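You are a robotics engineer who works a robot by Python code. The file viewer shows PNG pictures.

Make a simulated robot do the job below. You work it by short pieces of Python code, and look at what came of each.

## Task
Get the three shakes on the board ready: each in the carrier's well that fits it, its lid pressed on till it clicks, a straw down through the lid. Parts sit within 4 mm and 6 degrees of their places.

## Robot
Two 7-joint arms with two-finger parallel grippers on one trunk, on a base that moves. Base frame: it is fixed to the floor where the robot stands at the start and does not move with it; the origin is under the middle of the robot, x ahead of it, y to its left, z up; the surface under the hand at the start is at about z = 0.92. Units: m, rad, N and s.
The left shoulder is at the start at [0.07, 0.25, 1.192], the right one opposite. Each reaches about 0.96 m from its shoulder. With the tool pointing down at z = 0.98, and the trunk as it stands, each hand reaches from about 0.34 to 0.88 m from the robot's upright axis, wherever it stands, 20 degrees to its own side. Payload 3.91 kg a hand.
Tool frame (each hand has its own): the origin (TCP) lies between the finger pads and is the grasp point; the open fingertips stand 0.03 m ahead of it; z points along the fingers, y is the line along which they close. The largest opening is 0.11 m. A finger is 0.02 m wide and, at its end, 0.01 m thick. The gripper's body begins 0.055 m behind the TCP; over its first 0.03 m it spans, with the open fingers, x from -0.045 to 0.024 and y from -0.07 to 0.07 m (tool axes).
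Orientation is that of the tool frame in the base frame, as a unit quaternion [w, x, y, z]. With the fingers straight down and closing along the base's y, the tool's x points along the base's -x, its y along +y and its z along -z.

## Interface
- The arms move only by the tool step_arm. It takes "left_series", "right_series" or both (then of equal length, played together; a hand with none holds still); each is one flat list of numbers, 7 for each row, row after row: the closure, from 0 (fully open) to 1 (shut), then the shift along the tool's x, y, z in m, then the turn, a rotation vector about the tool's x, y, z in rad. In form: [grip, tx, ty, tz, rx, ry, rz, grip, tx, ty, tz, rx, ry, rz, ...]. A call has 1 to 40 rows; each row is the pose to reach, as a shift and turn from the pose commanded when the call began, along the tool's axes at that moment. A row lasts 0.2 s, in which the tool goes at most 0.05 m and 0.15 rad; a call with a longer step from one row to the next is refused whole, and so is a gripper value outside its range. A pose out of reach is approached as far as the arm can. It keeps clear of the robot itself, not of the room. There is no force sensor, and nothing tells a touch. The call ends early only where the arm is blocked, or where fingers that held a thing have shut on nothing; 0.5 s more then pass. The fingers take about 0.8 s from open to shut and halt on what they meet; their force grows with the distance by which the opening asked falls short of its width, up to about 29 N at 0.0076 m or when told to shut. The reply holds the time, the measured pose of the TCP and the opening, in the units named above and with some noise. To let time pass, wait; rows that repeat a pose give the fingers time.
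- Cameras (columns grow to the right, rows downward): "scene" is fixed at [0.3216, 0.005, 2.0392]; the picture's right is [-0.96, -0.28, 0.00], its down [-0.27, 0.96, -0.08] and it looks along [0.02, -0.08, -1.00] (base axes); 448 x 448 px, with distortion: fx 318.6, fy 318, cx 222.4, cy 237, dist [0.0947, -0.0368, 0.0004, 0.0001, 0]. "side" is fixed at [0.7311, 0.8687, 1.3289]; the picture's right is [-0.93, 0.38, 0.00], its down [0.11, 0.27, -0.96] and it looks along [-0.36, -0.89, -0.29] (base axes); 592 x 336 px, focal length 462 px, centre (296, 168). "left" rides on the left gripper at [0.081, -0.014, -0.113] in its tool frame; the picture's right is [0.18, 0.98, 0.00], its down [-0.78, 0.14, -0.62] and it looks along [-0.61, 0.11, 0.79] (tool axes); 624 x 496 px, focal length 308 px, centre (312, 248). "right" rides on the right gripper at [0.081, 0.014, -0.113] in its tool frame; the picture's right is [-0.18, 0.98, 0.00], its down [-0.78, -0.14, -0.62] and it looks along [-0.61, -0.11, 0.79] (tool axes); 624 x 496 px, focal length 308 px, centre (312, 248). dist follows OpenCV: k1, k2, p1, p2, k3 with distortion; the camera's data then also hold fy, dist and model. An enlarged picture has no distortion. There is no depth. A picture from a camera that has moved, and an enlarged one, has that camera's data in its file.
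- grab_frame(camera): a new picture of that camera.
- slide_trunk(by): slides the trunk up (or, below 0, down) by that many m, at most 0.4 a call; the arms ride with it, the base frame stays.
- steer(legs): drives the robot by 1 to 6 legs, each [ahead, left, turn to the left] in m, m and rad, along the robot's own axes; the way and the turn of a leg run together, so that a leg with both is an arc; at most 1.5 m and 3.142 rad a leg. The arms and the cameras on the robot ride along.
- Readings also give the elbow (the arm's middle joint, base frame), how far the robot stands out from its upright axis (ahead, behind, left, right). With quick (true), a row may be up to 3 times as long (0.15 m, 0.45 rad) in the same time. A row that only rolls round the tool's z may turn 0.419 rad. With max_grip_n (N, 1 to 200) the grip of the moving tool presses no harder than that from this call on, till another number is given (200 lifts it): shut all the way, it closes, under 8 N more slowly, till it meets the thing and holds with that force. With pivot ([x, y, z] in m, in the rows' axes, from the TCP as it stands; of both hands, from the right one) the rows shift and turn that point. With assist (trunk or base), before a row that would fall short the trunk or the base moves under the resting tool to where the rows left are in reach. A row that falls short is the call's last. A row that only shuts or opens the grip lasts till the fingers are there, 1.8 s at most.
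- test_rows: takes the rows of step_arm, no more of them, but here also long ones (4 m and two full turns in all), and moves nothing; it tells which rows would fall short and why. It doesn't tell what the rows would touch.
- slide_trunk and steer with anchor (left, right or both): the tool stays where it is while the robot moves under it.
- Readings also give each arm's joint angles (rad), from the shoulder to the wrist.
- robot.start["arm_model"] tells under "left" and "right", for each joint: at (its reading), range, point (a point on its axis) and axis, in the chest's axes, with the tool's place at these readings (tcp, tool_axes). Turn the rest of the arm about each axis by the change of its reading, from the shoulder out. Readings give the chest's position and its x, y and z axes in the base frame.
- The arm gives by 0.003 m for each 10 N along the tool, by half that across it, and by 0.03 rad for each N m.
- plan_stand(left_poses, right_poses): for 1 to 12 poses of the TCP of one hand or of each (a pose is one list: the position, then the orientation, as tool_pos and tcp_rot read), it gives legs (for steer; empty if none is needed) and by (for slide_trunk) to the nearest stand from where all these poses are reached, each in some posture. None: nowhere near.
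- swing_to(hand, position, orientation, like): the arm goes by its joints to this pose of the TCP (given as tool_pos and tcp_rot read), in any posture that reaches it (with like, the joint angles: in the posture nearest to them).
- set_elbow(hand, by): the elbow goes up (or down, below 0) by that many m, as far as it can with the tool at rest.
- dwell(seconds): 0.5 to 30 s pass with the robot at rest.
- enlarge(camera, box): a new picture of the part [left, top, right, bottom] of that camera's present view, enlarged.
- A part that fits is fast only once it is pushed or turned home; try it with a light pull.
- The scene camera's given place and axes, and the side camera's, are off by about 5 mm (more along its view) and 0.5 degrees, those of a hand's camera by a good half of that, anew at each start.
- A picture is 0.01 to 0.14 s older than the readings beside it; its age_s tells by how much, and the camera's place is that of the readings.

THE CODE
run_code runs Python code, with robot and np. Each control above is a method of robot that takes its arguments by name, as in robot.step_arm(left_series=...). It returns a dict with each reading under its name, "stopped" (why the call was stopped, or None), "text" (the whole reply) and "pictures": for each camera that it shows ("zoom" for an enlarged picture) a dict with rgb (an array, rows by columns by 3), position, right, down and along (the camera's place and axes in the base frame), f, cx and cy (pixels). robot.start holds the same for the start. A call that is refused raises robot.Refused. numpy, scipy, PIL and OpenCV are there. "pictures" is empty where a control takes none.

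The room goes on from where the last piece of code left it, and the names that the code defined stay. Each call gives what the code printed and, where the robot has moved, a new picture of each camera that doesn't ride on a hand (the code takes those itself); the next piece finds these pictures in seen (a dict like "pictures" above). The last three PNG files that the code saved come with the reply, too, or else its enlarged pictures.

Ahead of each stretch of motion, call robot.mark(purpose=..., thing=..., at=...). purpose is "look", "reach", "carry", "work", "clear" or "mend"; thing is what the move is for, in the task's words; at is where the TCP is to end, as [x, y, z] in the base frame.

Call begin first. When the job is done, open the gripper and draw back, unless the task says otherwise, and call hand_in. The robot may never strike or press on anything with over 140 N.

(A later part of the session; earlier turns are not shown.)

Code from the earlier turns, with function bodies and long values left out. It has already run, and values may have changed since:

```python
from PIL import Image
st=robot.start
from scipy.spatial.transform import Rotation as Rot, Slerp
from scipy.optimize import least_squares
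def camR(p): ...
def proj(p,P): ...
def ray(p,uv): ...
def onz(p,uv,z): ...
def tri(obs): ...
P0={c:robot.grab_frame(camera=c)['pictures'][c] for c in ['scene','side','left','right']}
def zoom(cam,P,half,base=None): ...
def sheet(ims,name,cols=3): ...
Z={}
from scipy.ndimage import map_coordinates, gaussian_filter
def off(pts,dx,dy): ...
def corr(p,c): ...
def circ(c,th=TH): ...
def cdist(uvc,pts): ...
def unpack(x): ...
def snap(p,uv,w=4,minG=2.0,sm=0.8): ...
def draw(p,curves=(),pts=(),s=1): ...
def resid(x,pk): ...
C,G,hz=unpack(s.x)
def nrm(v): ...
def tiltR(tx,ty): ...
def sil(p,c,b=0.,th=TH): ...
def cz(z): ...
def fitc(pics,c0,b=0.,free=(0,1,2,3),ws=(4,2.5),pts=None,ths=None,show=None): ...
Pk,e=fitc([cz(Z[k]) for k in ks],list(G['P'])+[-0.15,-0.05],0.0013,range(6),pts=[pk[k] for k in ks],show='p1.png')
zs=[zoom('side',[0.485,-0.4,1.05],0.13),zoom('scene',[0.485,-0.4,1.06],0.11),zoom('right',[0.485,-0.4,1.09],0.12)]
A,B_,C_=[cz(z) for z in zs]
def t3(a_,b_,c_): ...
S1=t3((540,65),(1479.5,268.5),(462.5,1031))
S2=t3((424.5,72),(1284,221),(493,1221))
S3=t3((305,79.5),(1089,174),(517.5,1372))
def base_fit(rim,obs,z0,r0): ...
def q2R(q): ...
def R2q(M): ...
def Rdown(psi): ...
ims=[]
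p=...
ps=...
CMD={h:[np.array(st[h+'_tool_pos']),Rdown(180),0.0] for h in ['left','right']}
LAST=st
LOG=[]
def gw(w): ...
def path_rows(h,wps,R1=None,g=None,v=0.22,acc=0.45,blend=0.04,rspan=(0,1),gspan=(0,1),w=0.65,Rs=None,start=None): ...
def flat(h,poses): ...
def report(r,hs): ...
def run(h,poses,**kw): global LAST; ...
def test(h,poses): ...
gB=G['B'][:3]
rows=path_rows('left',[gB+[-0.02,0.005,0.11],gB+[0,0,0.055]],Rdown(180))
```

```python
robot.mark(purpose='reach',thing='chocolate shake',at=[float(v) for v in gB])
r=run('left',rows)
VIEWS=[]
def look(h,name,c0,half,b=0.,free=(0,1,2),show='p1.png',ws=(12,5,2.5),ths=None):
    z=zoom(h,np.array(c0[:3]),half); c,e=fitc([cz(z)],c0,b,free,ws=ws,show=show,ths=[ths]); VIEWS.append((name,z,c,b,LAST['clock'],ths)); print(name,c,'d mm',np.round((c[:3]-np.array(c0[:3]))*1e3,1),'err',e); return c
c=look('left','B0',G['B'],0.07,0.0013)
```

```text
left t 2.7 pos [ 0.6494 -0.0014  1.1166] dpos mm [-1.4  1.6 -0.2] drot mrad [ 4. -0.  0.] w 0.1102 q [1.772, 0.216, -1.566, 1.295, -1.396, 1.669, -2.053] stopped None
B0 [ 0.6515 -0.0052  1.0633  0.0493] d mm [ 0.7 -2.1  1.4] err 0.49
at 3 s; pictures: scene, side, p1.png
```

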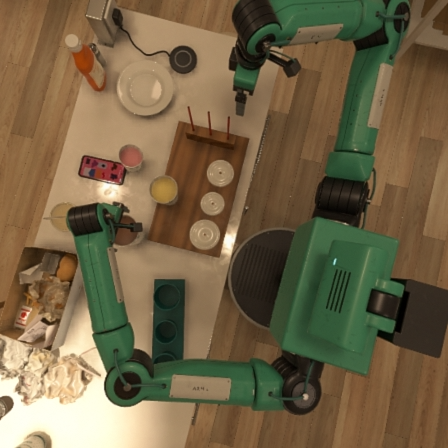

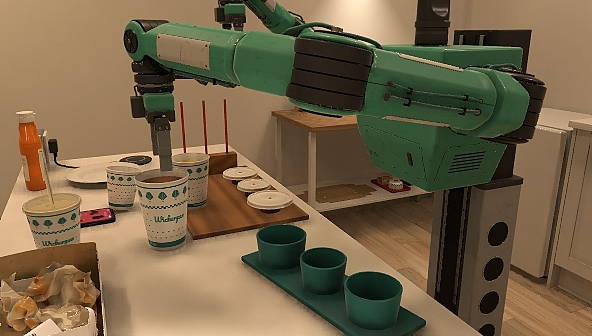

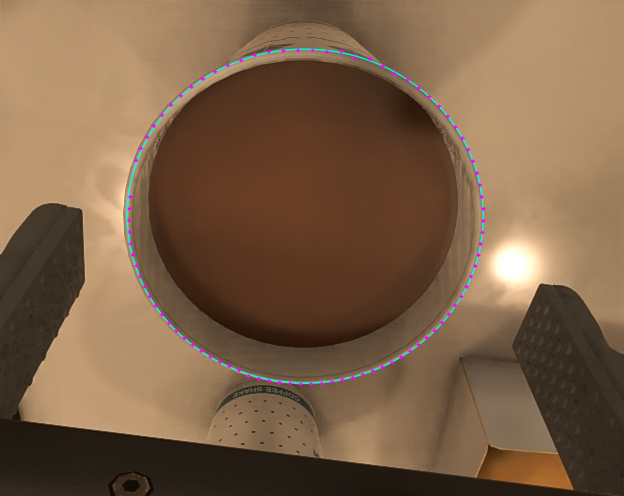

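```python
def mount(h):
    sg=1 if h=='left' else -1
    rt=nrm([0.1773*sg,0.9842,0]); al=nrm([-0.6055,0.1091*sg,0.7883]); dn=np.cross(al,rt)
    return np.array([0.0808,-0.0145*sg,-0.1133]),np.c_[rt,dn,np.cross(rt,dn)]
def tool_of(z):
    t,M=mount(z['cam']); Rt=camR(z)@M.T; return np.array(z['position'])-Rt@t,Rt
def intool(z):
    t,M=mount(z['cam']); q=dict(z); q['position']=t; q['right'],q['down'],q['along']=M.T; return corr(q,C[z['cam']])
z=VIEWS[-1][1]; p,M=tool_of(z); print(p,Rot.from_matrix(M@Rdown(180).T).as_rotvec(),LAST['left_tcp_rot'],M.T@(c[:3]-p))
for h in ['left','right']:
    p,M=tool_of(dict(P0[h],cam=h)); print(p,st[h+'_tool_pos'],Rot.from_matrix(M@Rdown(180).T).as_rotvec())
print(LAST['text'])
def fk(h,q,chest_p,chest_ax):
    m=st['arm_model'][h]; p=np.array(m['tcp']); M=np.array(m['tool_axes']).T
    pts=[np.array(v) for v in m['point']]
    for i in range(6,-1,-1):
        Ri=Rot.from_rotvec(nrm(m['axis'][i])*(q[i]-m['at'][i])).as_matrix(); o=np.array(m['point'][i])
        p=o+Ri@(p-o); M=Ri@M
        for j in range(i+1,7): pts[j]=o+Ri@(pts[j]-o)
    Cm=np.array(chest_ax).T; return np.array(chest_p)+Cm@p,Cm@M,[np.array(chest_p)+Cm@v for v in pts]
print(fk('left',LAST['left_joint angles'],LAST['chest position'],LAST['chest axes'])[0],fk('left',st['left_joint angles'],st['chest position'],st['chest axes'])[0])
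z2=zoom('side',gB+[0,0,0.03],0.06); p,M=tool_of(z)
pad=np.array([[0.01,.0551,-0.03],[0.01,.0551,0.03],[-0.01,.0551,0.03],[-0.01,.0551,-0.03]])
Image.fromarray(draw(z2,[proj(cz(z2),pad@M.T+p),proj(cz(z2),(pad*[1,-1,1])@M.T+p),sil(cz(z2),G['B'],0.0013)],s=2)).save('p1.png')
```

```text
[ 0.6496 -0.0038  1.1173] [0.001  0.0024 0.0001] [0.0, 0.0, 1.0, 0.002] [-0.002  -0.0015  0.0541]
[0.4983 0.0517 1.2483] [0.4983, 0.0524, 1.2493] [0.0017 0.0008 0.0011]
[ 0.3931 -0.424   1.291 ] [0.393, -0.4243, 1.2899] [ 0.0014 -0.0008  0.0011]
clock: 2.7
left_tool_pos: [0.6494, -0.0014, 1.1166]
left_tcp_rot: [0.0, 0.0, 1.0, 0.002]
left_gripper_width: 0.1102
left_joint angles: [1.772, 0.216, -1.566, 1.295, -1.396, 1.669, -2.053]
left_elbow: [0.4559, 0.3161, 1.2695]
right_tool_pos: [0.3929, -0.4244, 1.2898]
right_tcp_rot: [-0.001, 0.0, 1.0, 0.002]
right_gripper_width: 0.1102
right_joint angles: [2.765, 1.271, -2.105, 1.955, -1.021, 2.016, -2.423]
right_elbow: [0.1289, -0.6296, 1.3131]
left joints allow a turn about the tool's z of: [0.873, -5.411]
trunk travel left (down, up): [-0.627, 0.313]
robot x, y, heading: [-0.002, -0.0032, -0.002]
stands out: [0.702, 0.29, 0.385, 0.708]
chest position: [0.003, -0.0022, 1.1923]
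chest axes: [[1.0, 0.0, -0.0035], [0.0, 1.0, 0.0015], [0.0035, -0.0015, 1.0]]
[ 0.6447 -0.001   1.1216] [0.4943 0.0522 1.2513]
at 3 s; pictures: p1.png
```

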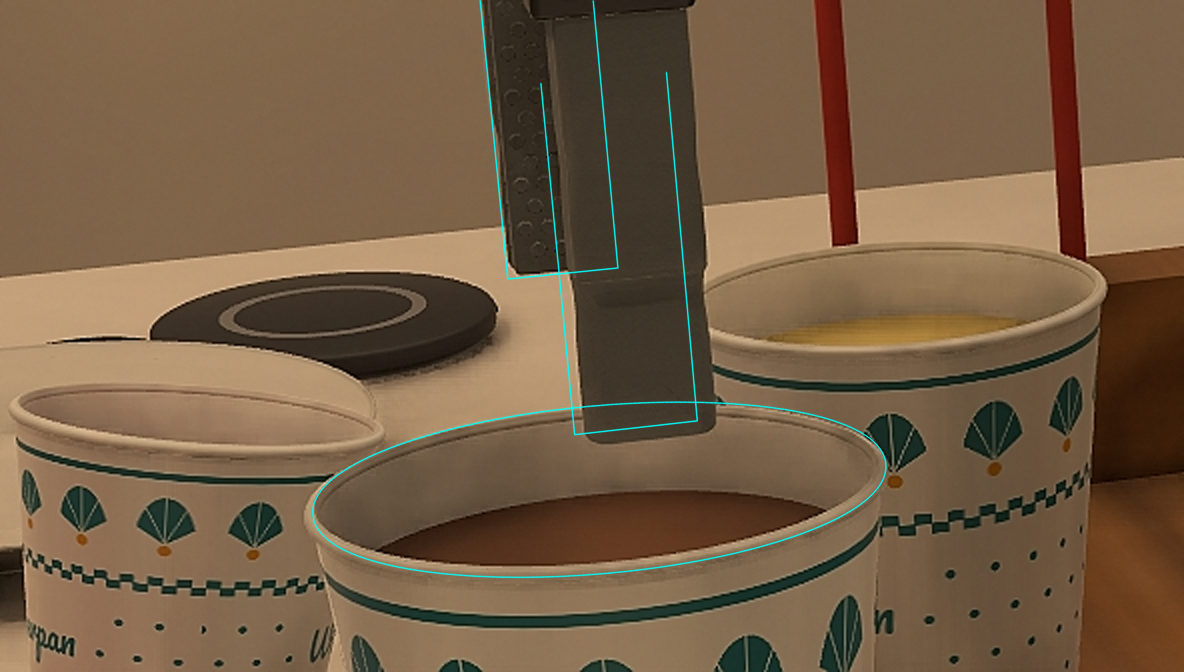

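```python
tg=CMD['left'][0]+[0.0015,-0.0013,-0.056]
robot.mark(purpose='reach',thing='chocolate shake',at=[float(v) for v in tg])
rows=path_rows('left',[tg+[0,0,0.035],tg],v=0.1,blend=0.01)
rows+=[(tg,Rdown(180),1.0)]
r=run('left',rows,max_grip_n=14)
def held(h,c0,half,b=0.,free=(0,1,2,4,5),show='p1.png',ws=(12,5,2.5),ths=None):
    z=zoom(h,np.array(c0[:3]),half); c,e=fitc([cz(z)],c0,b,free,ws=ws,show=show,ths=[ths]); p,M=tool_of(z)
    print(c,'in tool mm',np.round(M.T@(c[:3]-p)*1e3,1),'err',e); return c,z
c,z=held('left',list(G['B'])+[0,0],0.07,0.0013)
```

```text
left t 5.2 pos [ 0.6516 -0.0028  1.0613] dpos mm [-0.7  1.5  0.5] drot mrad [2. 2. 0.] w 0.0917 q [1.698, 0.222, -1.6, 1.321, -1.449, 1.599, -2.042] stopped None
[ 0.6525 -0.0021  1.0615  0.0493  0.0194  0.0815] in tool mm [0.2 2.7 0.9] err 0.66
at 5 s; pictures: scene, side, p1.png
```

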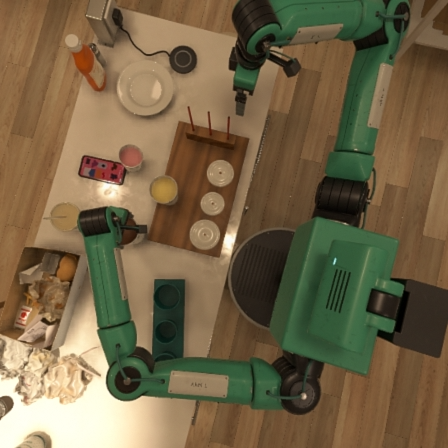

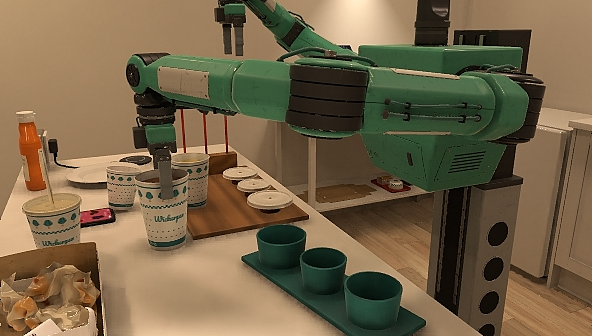

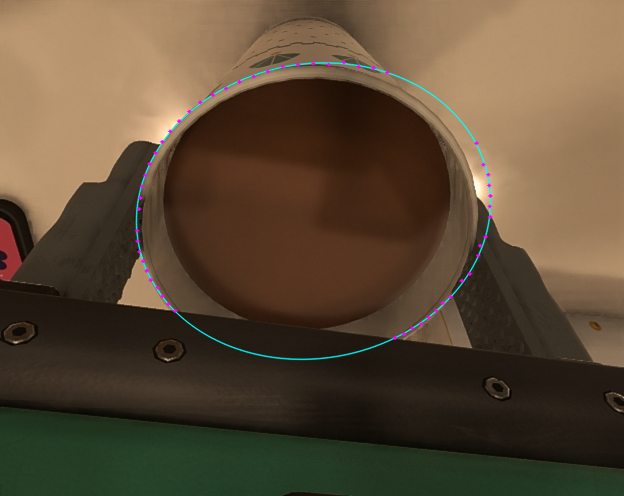

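```python
p0=CMD['left'][0]; w1=G['w1']
robot.mark(purpose='carry',thing='chocolate shake',at=[float(w1[0]),float(w1[1]),1.069])
tg=np.array([w1[0]+0.0005,w1[1]-0.0005,p0[2]+0.068])
rows=path_rows('left',[p0+[0,0,0.09],tg+[0,0,0.022],tg],v=0.18,acc=0.35,blend=[0.06,0.03])
r=run('left',rows)
z1=zoom('side',tg-[0,0,0.09],0.115); z2=zoom('left',tg-[0,0,0.14],0.075); z3=zoom('scene',tg-[0,0,0.08],0.1)
sheet([draw(z,[sil(cz(z),w1)],s=1.5) for z in (z1,z2,z3)],'p1.png',2)
```

```text
left t 8.3 pos [0.4728 0.165  1.1299] dpos mm [-1.2  1.7  1.1] drot mrad [ 2. -0.  0.] w 0.0871 q [1.831, 0.775, -1.506, 2.07, -1.29, 1.695, -1.822] stopped None
at 8 s; pictures: scene, side, p1.png
```

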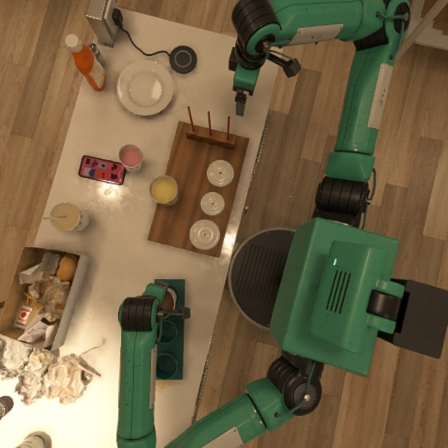

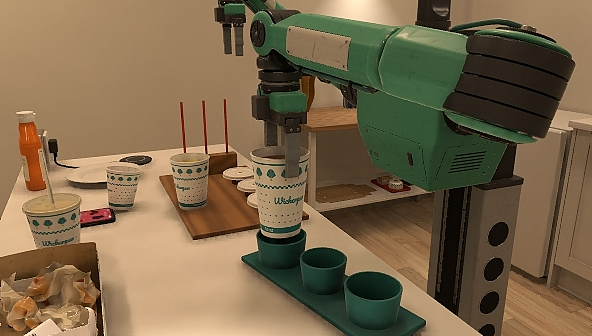

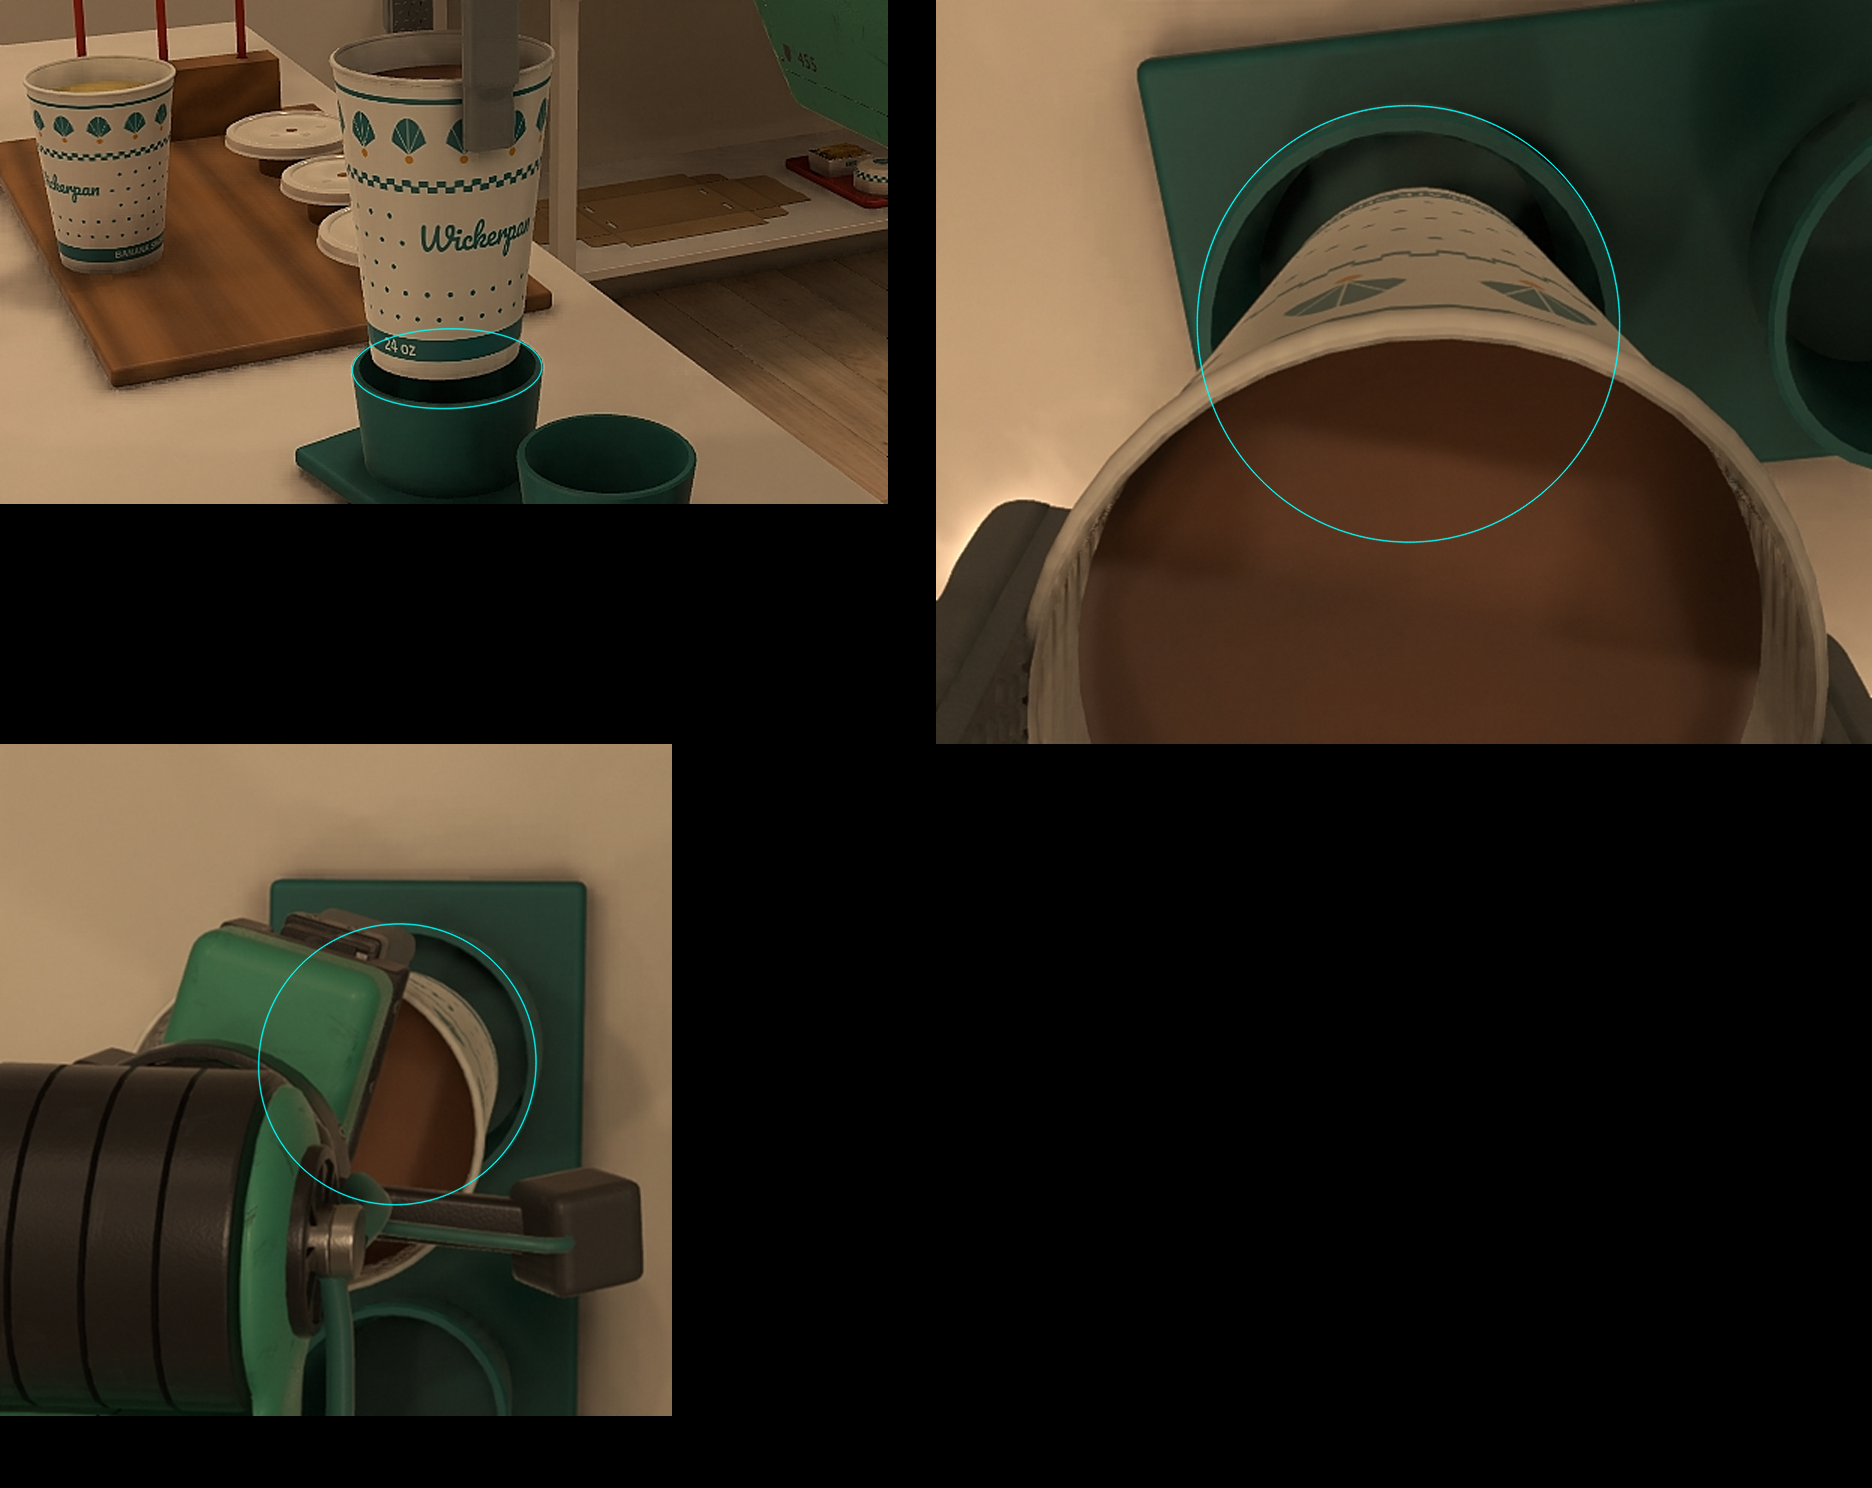

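```python
a1,a2=cz(z1),cz(z2)
cb,e=fitc([a1,a2],[w1[0],w1[1],0.99,0.035],0,(0,1,2,3),pts=[np.array([(372,355),(400,375),(442,380),(490,373),(520,349)])/1.5,(np.array([(1420,187),(1350,205),(1497,206)])-[936,0])/1.5],ws=(3,2),ths=[1.22+np.linspace(-1.4,1.4,40),np.pi+np.linspace(-0.45,0.7,25)],show='p1.png'); print(cb,e)
cw,e=fitc([a2],w1,0,(0,1),ths=[np.pi+np.linspace(-1.4,1.6,50)]); print(cw,e)
cr,e=fitc([a1],[cb[0],cb[1],1.129,0.0493],0.0013,(0,2)); print(cr,e)
z4=zoom('side',tg-[0,0,0.01],0.045); z5=zoom('left',tg,0.06); sheet([draw(z4,s=1.5),draw(z5,s=1.5)],'p2.png',2)
```

```text
[0.4757 0.1666 0.9897 0.0344] 0.29
[0.474  0.164  0.979  0.0438] 0.54
[0.4729 0.1666 1.1277 0.0493] 0.57
at 8 s; pictures: p1.png, p2.png
```

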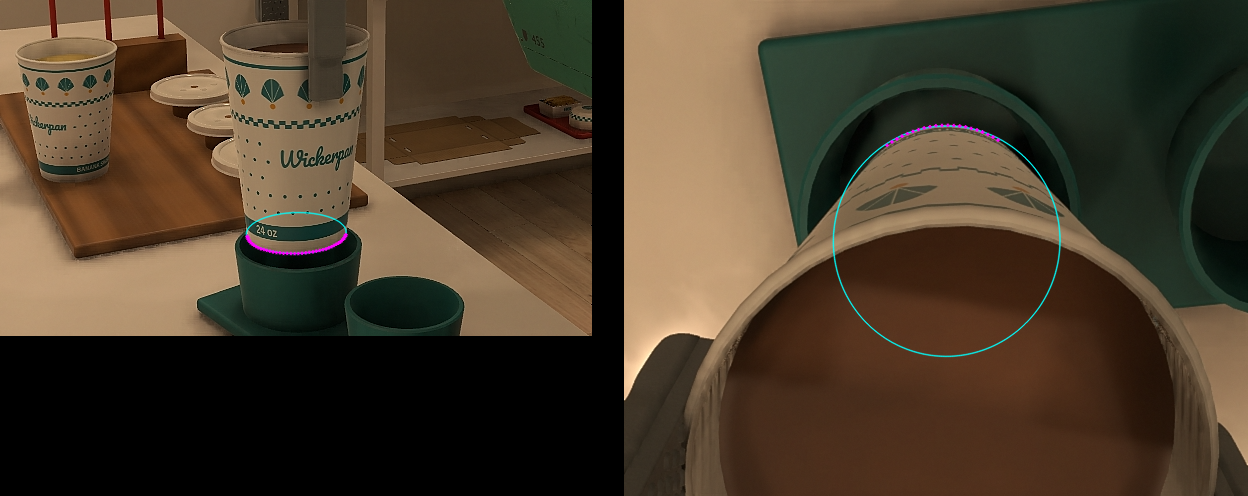

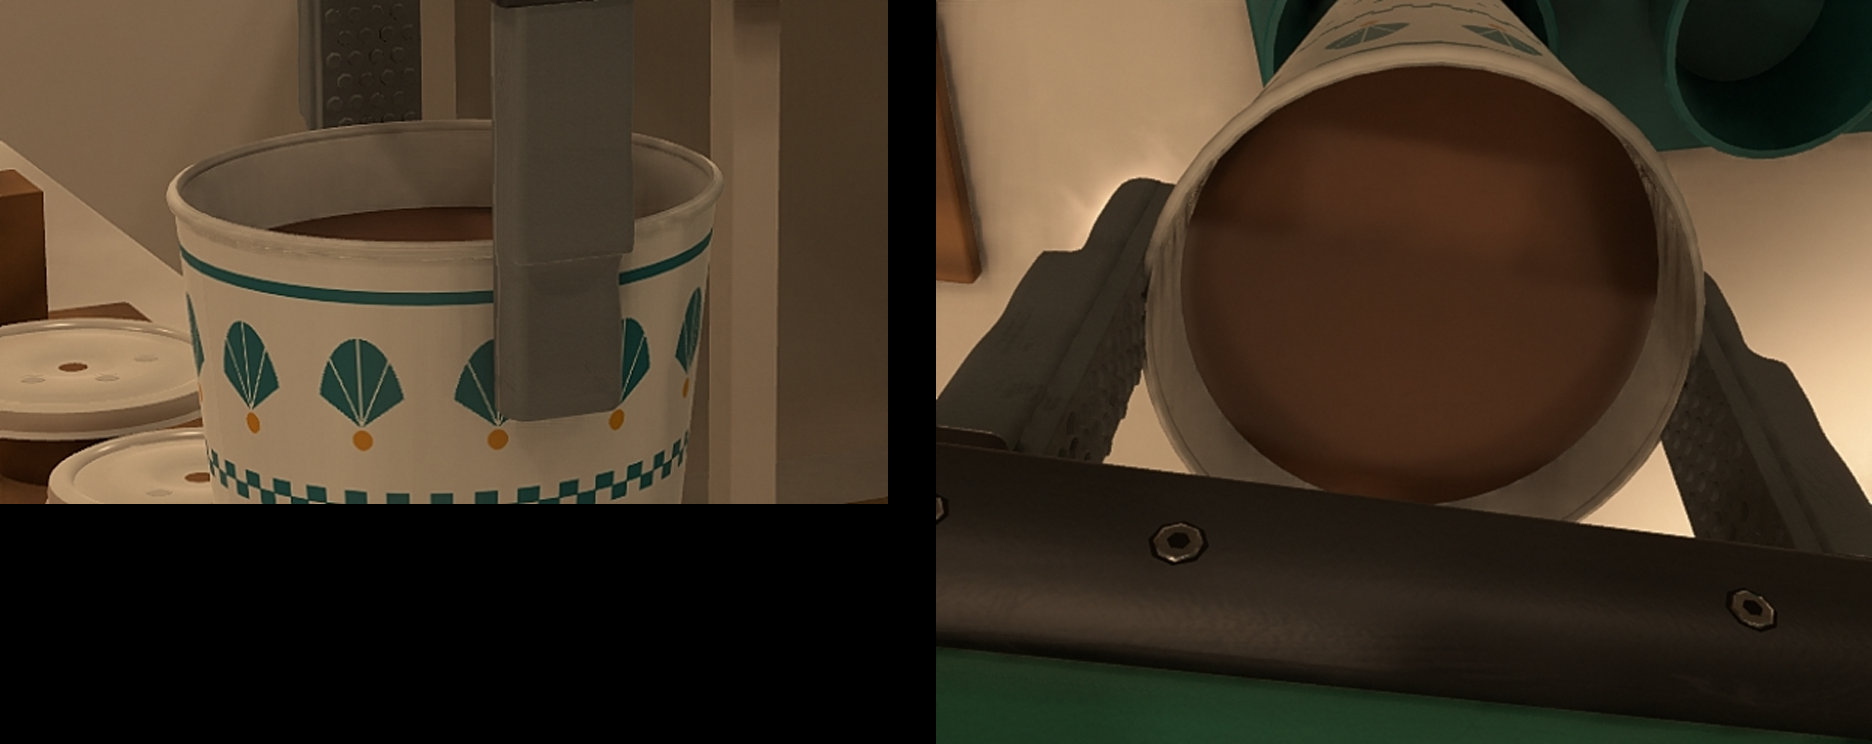

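```python
p0=CMD['left'][0]; tg=p0+[-0.001,-0.002,-0.0612]
robot.mark(purpose='carry',thing='chocolate shake',at=[float(v) for v in tg])
r=run('left',path_rows('left',[tg+[0,0,0.045],tg],v=0.06,acc=0.15,blend=0.01))
z1=zoom('side',tg-[0,0,0.055],0.095); a1=cz(z1)
cr,e=fitc([a1],[w1[0],w1[1],1.067,0.0493],0.0013,(0,2),ws=(6,3,2)); print(cr,e)
sheet([draw(z1,[sil(a1,w1),sil(a1,cr,0.0013)],s=2)],'p1.png',1)
```

```text
left t 10.2 pos [0.4724 0.1635 1.0741] dpos mm [-0.6  2.2  6.5] drot mrad [ 4. -2.  0.] w 0.0874 q [1.735, 0.782, -1.55, 2.112, -1.405, 1.627, -1.806] stopped None
[0.4746 0.1638 1.0682 0.0493] 0.38
at 10 s; pictures: scene, side, p1.png
```

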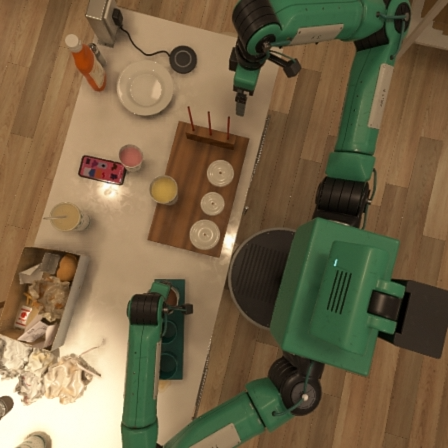

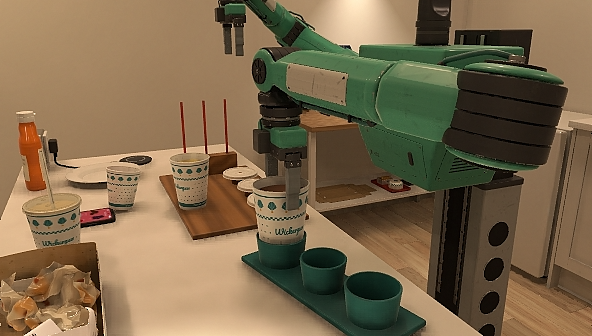

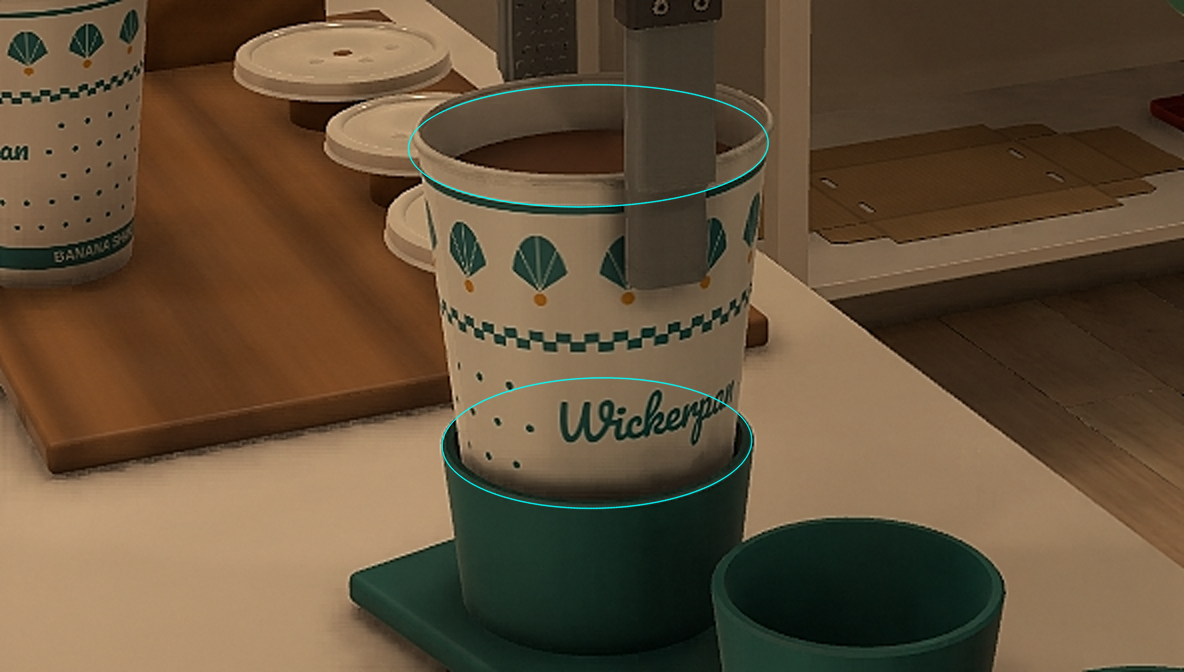

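```python
cf,e=fitc([cz(Z['scene','w1']),cz(Z['left','w1'])],[w1[0],w1[1],0.931,0.036],0,(2,3),pts=[off([(164,1118),(250,1203),(190,1178)],0,896),off([(405,718),(288,850),(370,808)],0,496)],ws=(3,2),ths=[0.9+np.linspace(-1.3,1.3,40)]*2,show='p1.png'); print(cf,e)
z2=zoom('left',tg,0.07); z3=zoom('scene',tg-[0,0,0.02],0.08)
cr,e=fitc([a1],[w1[0],w1[1],1.073,0.0493,0,0],0.0013,(0,2,4,5),pts=[np.array([(411,140),(775,118),(600,72),(580,186),(480,177)])/2],ws=(2,)); print(cr,e)
sheet([draw(z,[sil(cz(z),w1),sil(cz(z),cr,0.0013)],s=1.5) for z in (z1,z2,z3)],'p2.png',2)
```

```text
[0.4735 0.1638 0.9308 0.0354] 0.22
[ 0.4734  0.1638  1.073   0.0493  0.0193 -0.0373] 0.39
at 10 s; pictures: p1.png, p2.png
```

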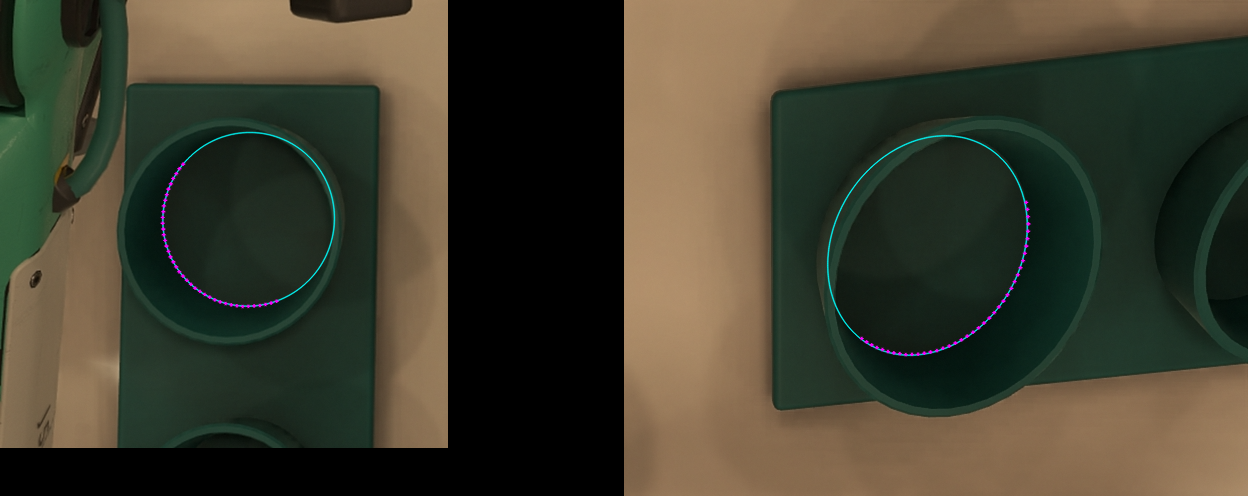

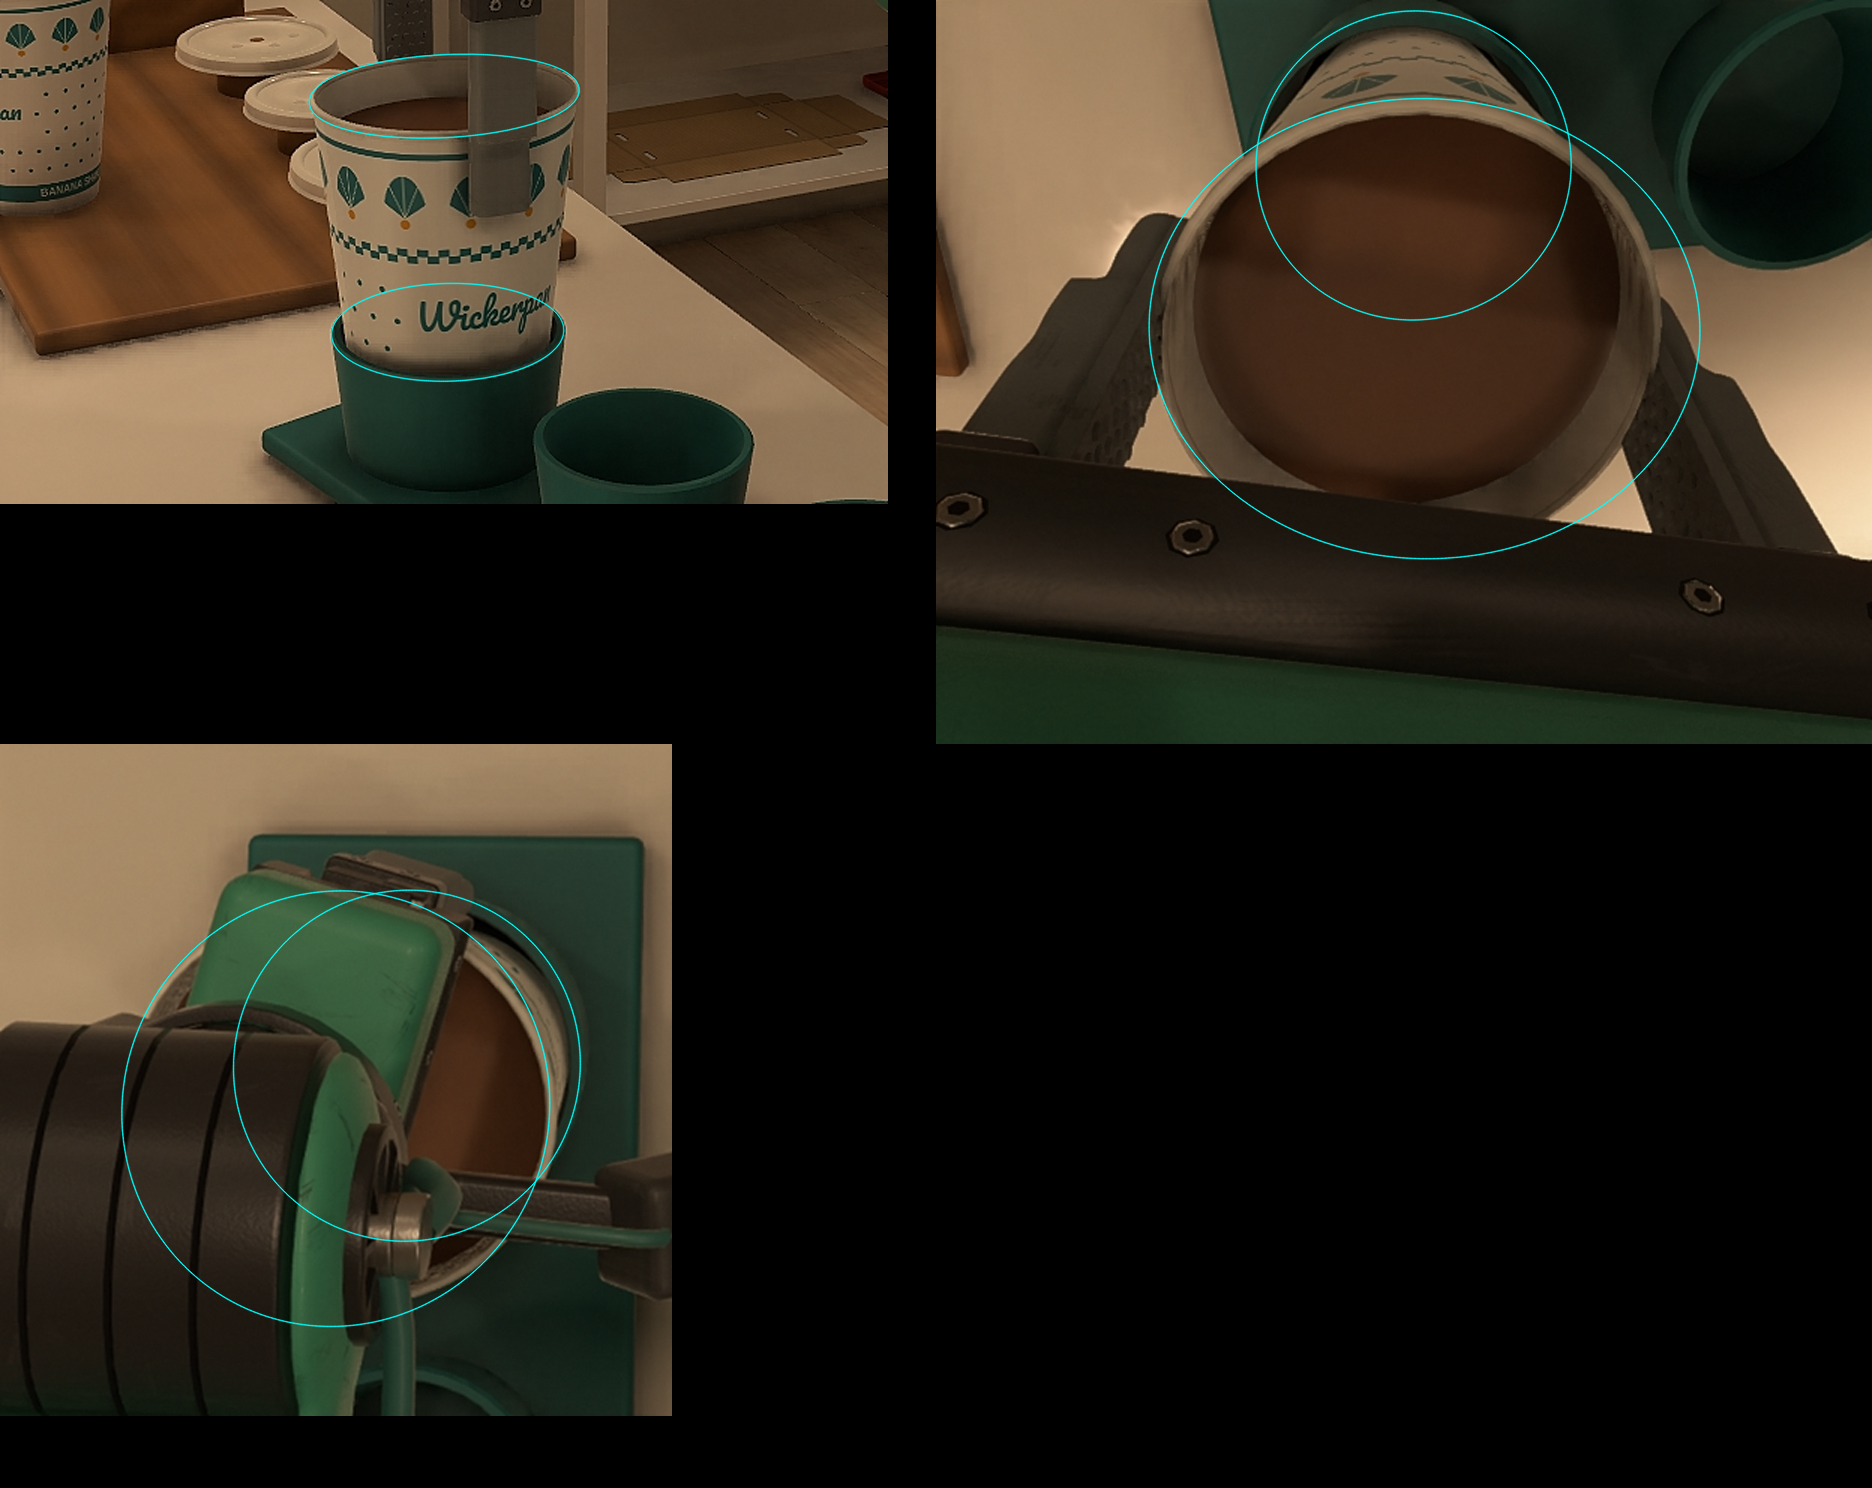

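```python
p0=CMD['left'][0]; gY=G['Y'][:3]
robot.mark(purpose='clear',thing='chocolate shake',at=[float(v) for v in p0+[0,0,0.07]])
r=run('left',[(p0,Rdown(180),0.0)])
robot.mark(purpose='reach',thing='banana shake',at=[float(v) for v in gY])
tg=gY+[0.001,-0.001,0.055]
r=run('left',path_rows('left',[p0+[0,0,0.09],tg+[0,0,0.04],tg],blend=[0.04,0.06]))
c=look('left','Y0',G['Y'],0.07,0.0013,ws=(10,5,2.5))
z1=zoom('side',[w1[0],w1[1],1.04],0.07); z3=zoom('scene',[w1[0],w1[1],1.07],0.08)
cr,e=fitc([cz(z1)],[w1[0],w1[1],1.0725,0.0493,0,0],0.0013,(0,2,4,5),ws=(3,2),show='p2.png'); print(cr,e)
```

```text
left t 11.1 pos [0.472  0.1632 1.0688] dpos mm [-1.   1.9  1.2] drot mrad [ 4. -2.  0.] w 0.11 q [1.728, 0.784, -1.555, 2.121, -1.415, 1.62, -1.801] stopped None
left t 14.4 pos [ 0.5715 -0.1643  1.1044] dpos mm [-2.  -0.2  0.8] drot mrad [ 6. -2.  0.] w 0.11 q [1.78, -0.098, -1.574, 1.22, -1.372, 1.62, -1.82] stopped None
Y0 [ 0.5736 -0.1645  1.0472  0.0445] d mm [ 1.1 -1.4 -1.5] err 0.29
[ 0.4727  0.1638  1.0731  0.0493 -0.001  -0.0071] 0.31
at 14 s; pictures: scene, side, p1.png, p2.png
```

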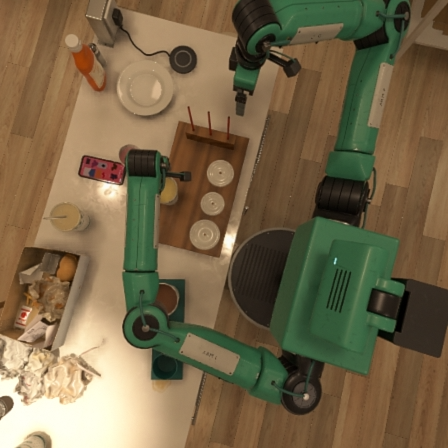

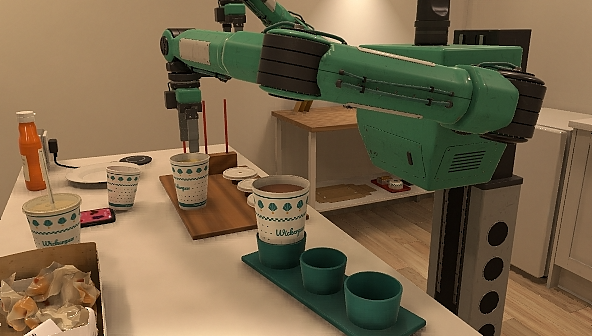

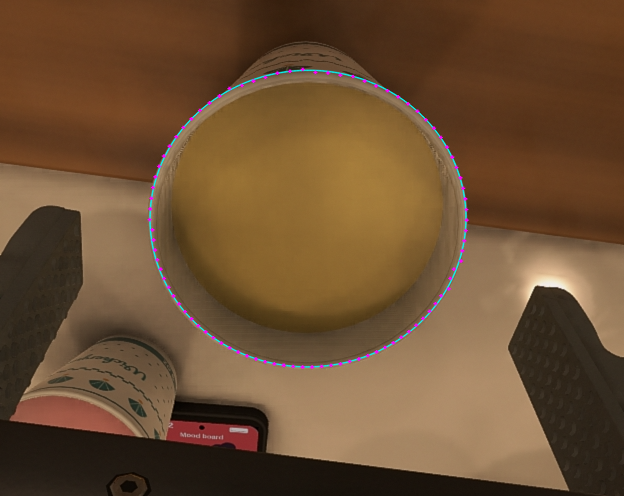

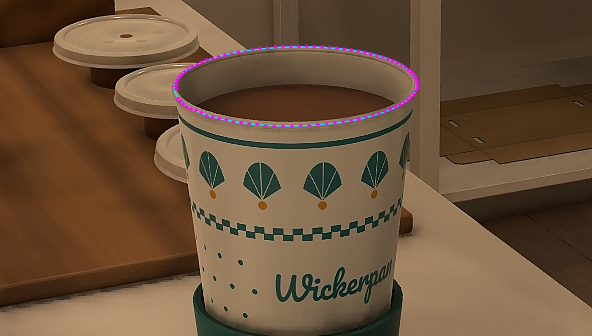

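```python
z=VIEWS[-1][1]; p,M=tool_of(z); d=M.T@(c[:3]-p); print(d)
tg=CMD['left'][0]+Rdown(180)@(d+[0,0.0006,0.0])
robot.mark(purpose='reach',thing='banana shake',at=[float(v) for v in tg])
rows=path_rows('left',[tg+[0,0,0.035],tg],v=0.1,blend=0.01)+[(tg,Rdown(180),1.0)]
r=run('left',rows,max_grip_n=8)
zY=tg[2]
Image.fromarray(zoom('left',tg,0.07)['rgb']).save('p1.png')
```

```text
[-0.0013  0.0001  0.0563]
left t 17.6 pos [ 0.5727 -0.1627  1.049 ] dpos mm [-2.1  0.7  1.6] drot mrad [2. 4. 0.] w 0.0867 q [1.705, -0.091, -1.623, 1.246, -1.424, 1.553, -1.81] stopped None
at 18 s; pictures: scene, side, p1.png
```

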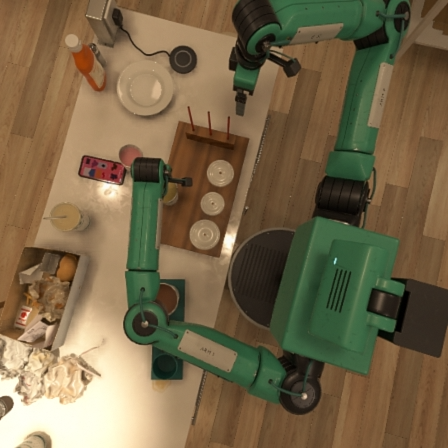

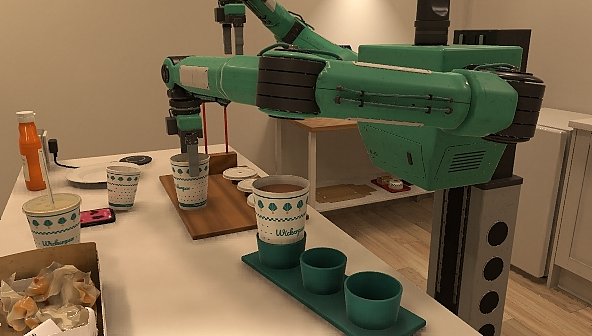

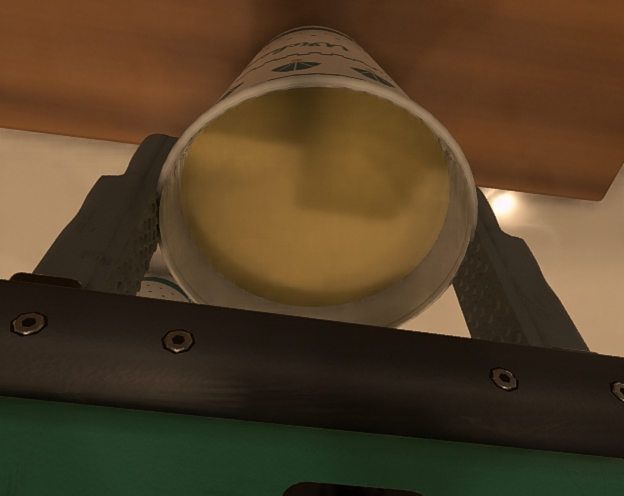

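```python
p0=CMD['left'][0]; w3=G['w3']
tg=np.array([w3[0]+0.0012,w3[1]-0.0015,p0[2]+0.056])
robot.mark(purpose='carry',thing='banana shake',at=[float(tg[0]),float(tg[1]),float(zY-0.004)])
rows=path_rows('left',[p0+[0,0,0.065],[0.625,0.22,p0[2]+0.08],tg+[0,0,0.024],tg],v=0.2,acc=0.35,blend=[0.055,0.12,0.03])
print(len(rows),min(np.linalg.norm(q[0][:2]-w1[:2]) for q in rows))
r=run('left',rows)
z1=zoom('side',tg-[0,0,0.08],0.1); z2=zoom('left',tg-[0,0,0.12],0.075); z3=zoom('scene',[w1[0],w1[1],1.07],0.08)
sheet([draw(z,[sil(cz(z),w3),sil(cz(z),[w3[0],w3[1],0.991,0.031])],s=1.5) for z in (z1,z2)],'p1.png',2)
```

```text
22 0.12980751155290596
left t 23.1 pos [0.4132 0.3717 1.1041] dpos mm [-2.   0.5  0.7] drot mrad [2. 4. 0.] w 0.0867 q [1.843, 1.37, -1.543, 2.229, -1.346, 1.772, -2.258] stopped None
at 23 s; pictures: scene, side, p1.png
```

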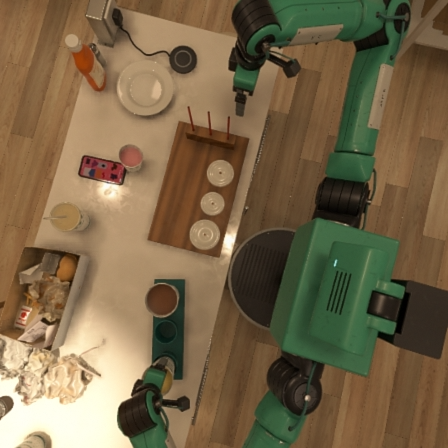

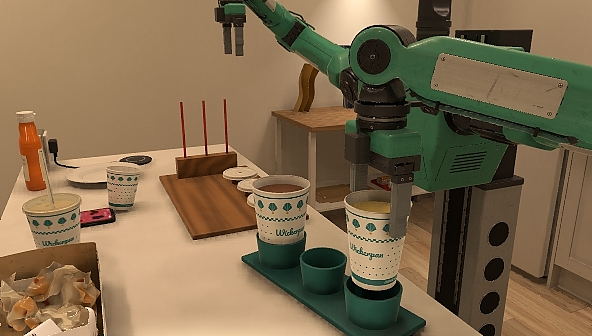

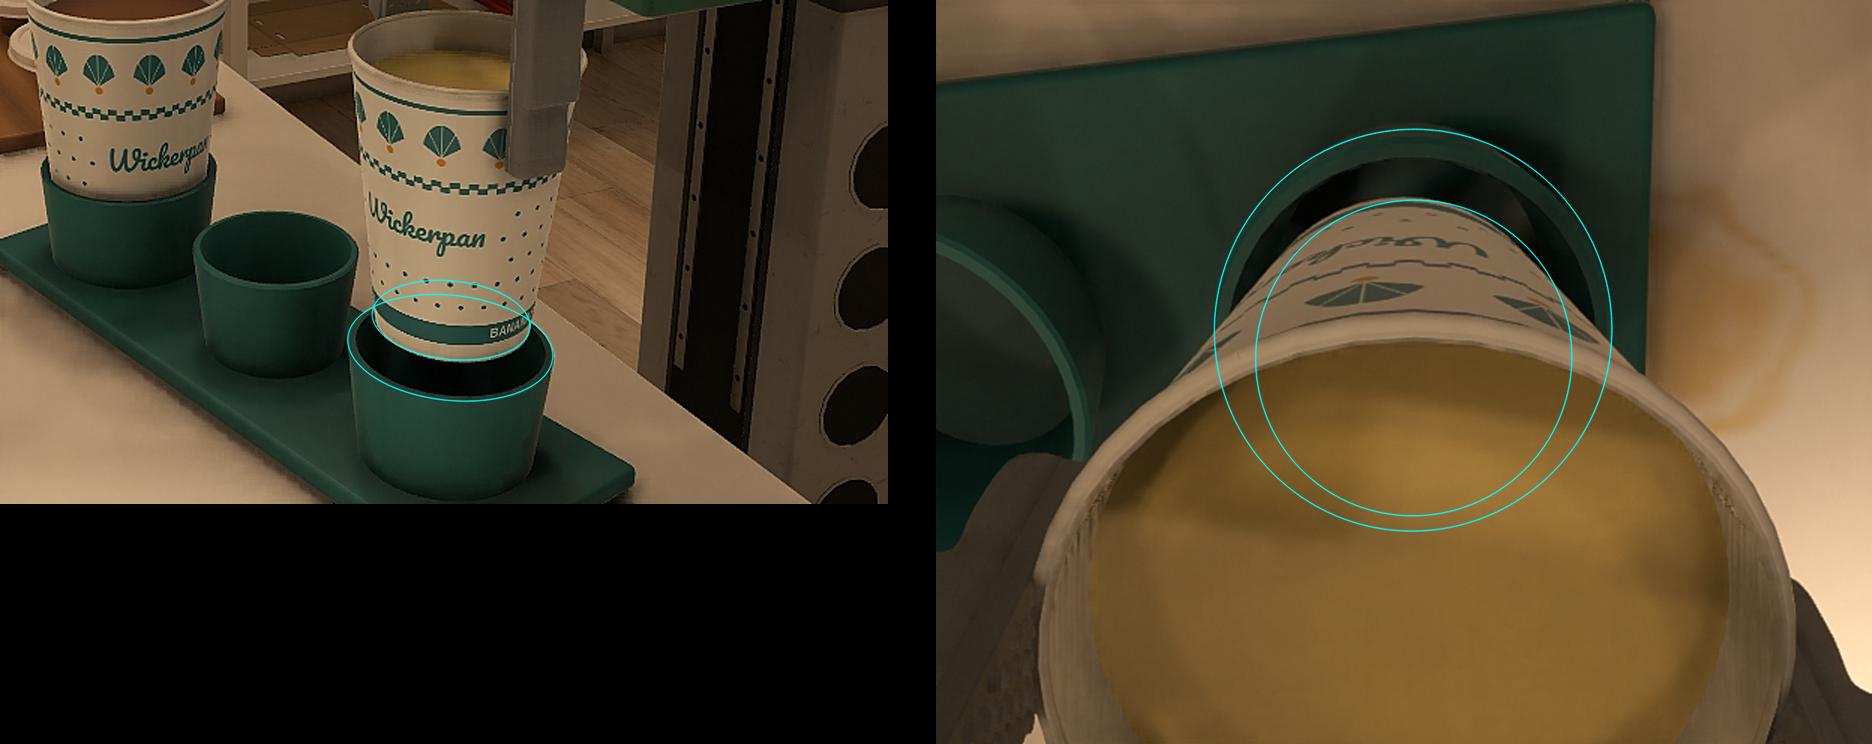

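```python
p0=CMD['left'][0]; tg=p0+[0.0003,0.0003,-0.0595]
robot.mark(purpose='carry',thing='banana shake',at=[float(v) for v in tg])
r=run('left',path_rows('left',[tg],v=0.07,acc=0.15))
z1=zoom('side',[w3[0],w3[1],1.02],0.07)
cr,e=fitc([cz(z1)],[w3[0],w3[1],1.0445,0.0445,0,0],0.0013,(0,2,4,5),ws=(4,2),show='p2.png'); print(cr,e)
```

```text
left t 25.0 pos [0.4135 0.373  1.0477] dpos mm [-2.   1.5  3.8] drot mrad [ 6. -0.  0.] w 0.0867 q [1.728, 1.395, -1.592, 2.258, -1.47, 1.658, -2.272] stopped None
[0.4129 0.3727 1.0441 0.0445 0.0319 0.0292] 0.2
at 25 s; pictures: scene, side, p2.png
```

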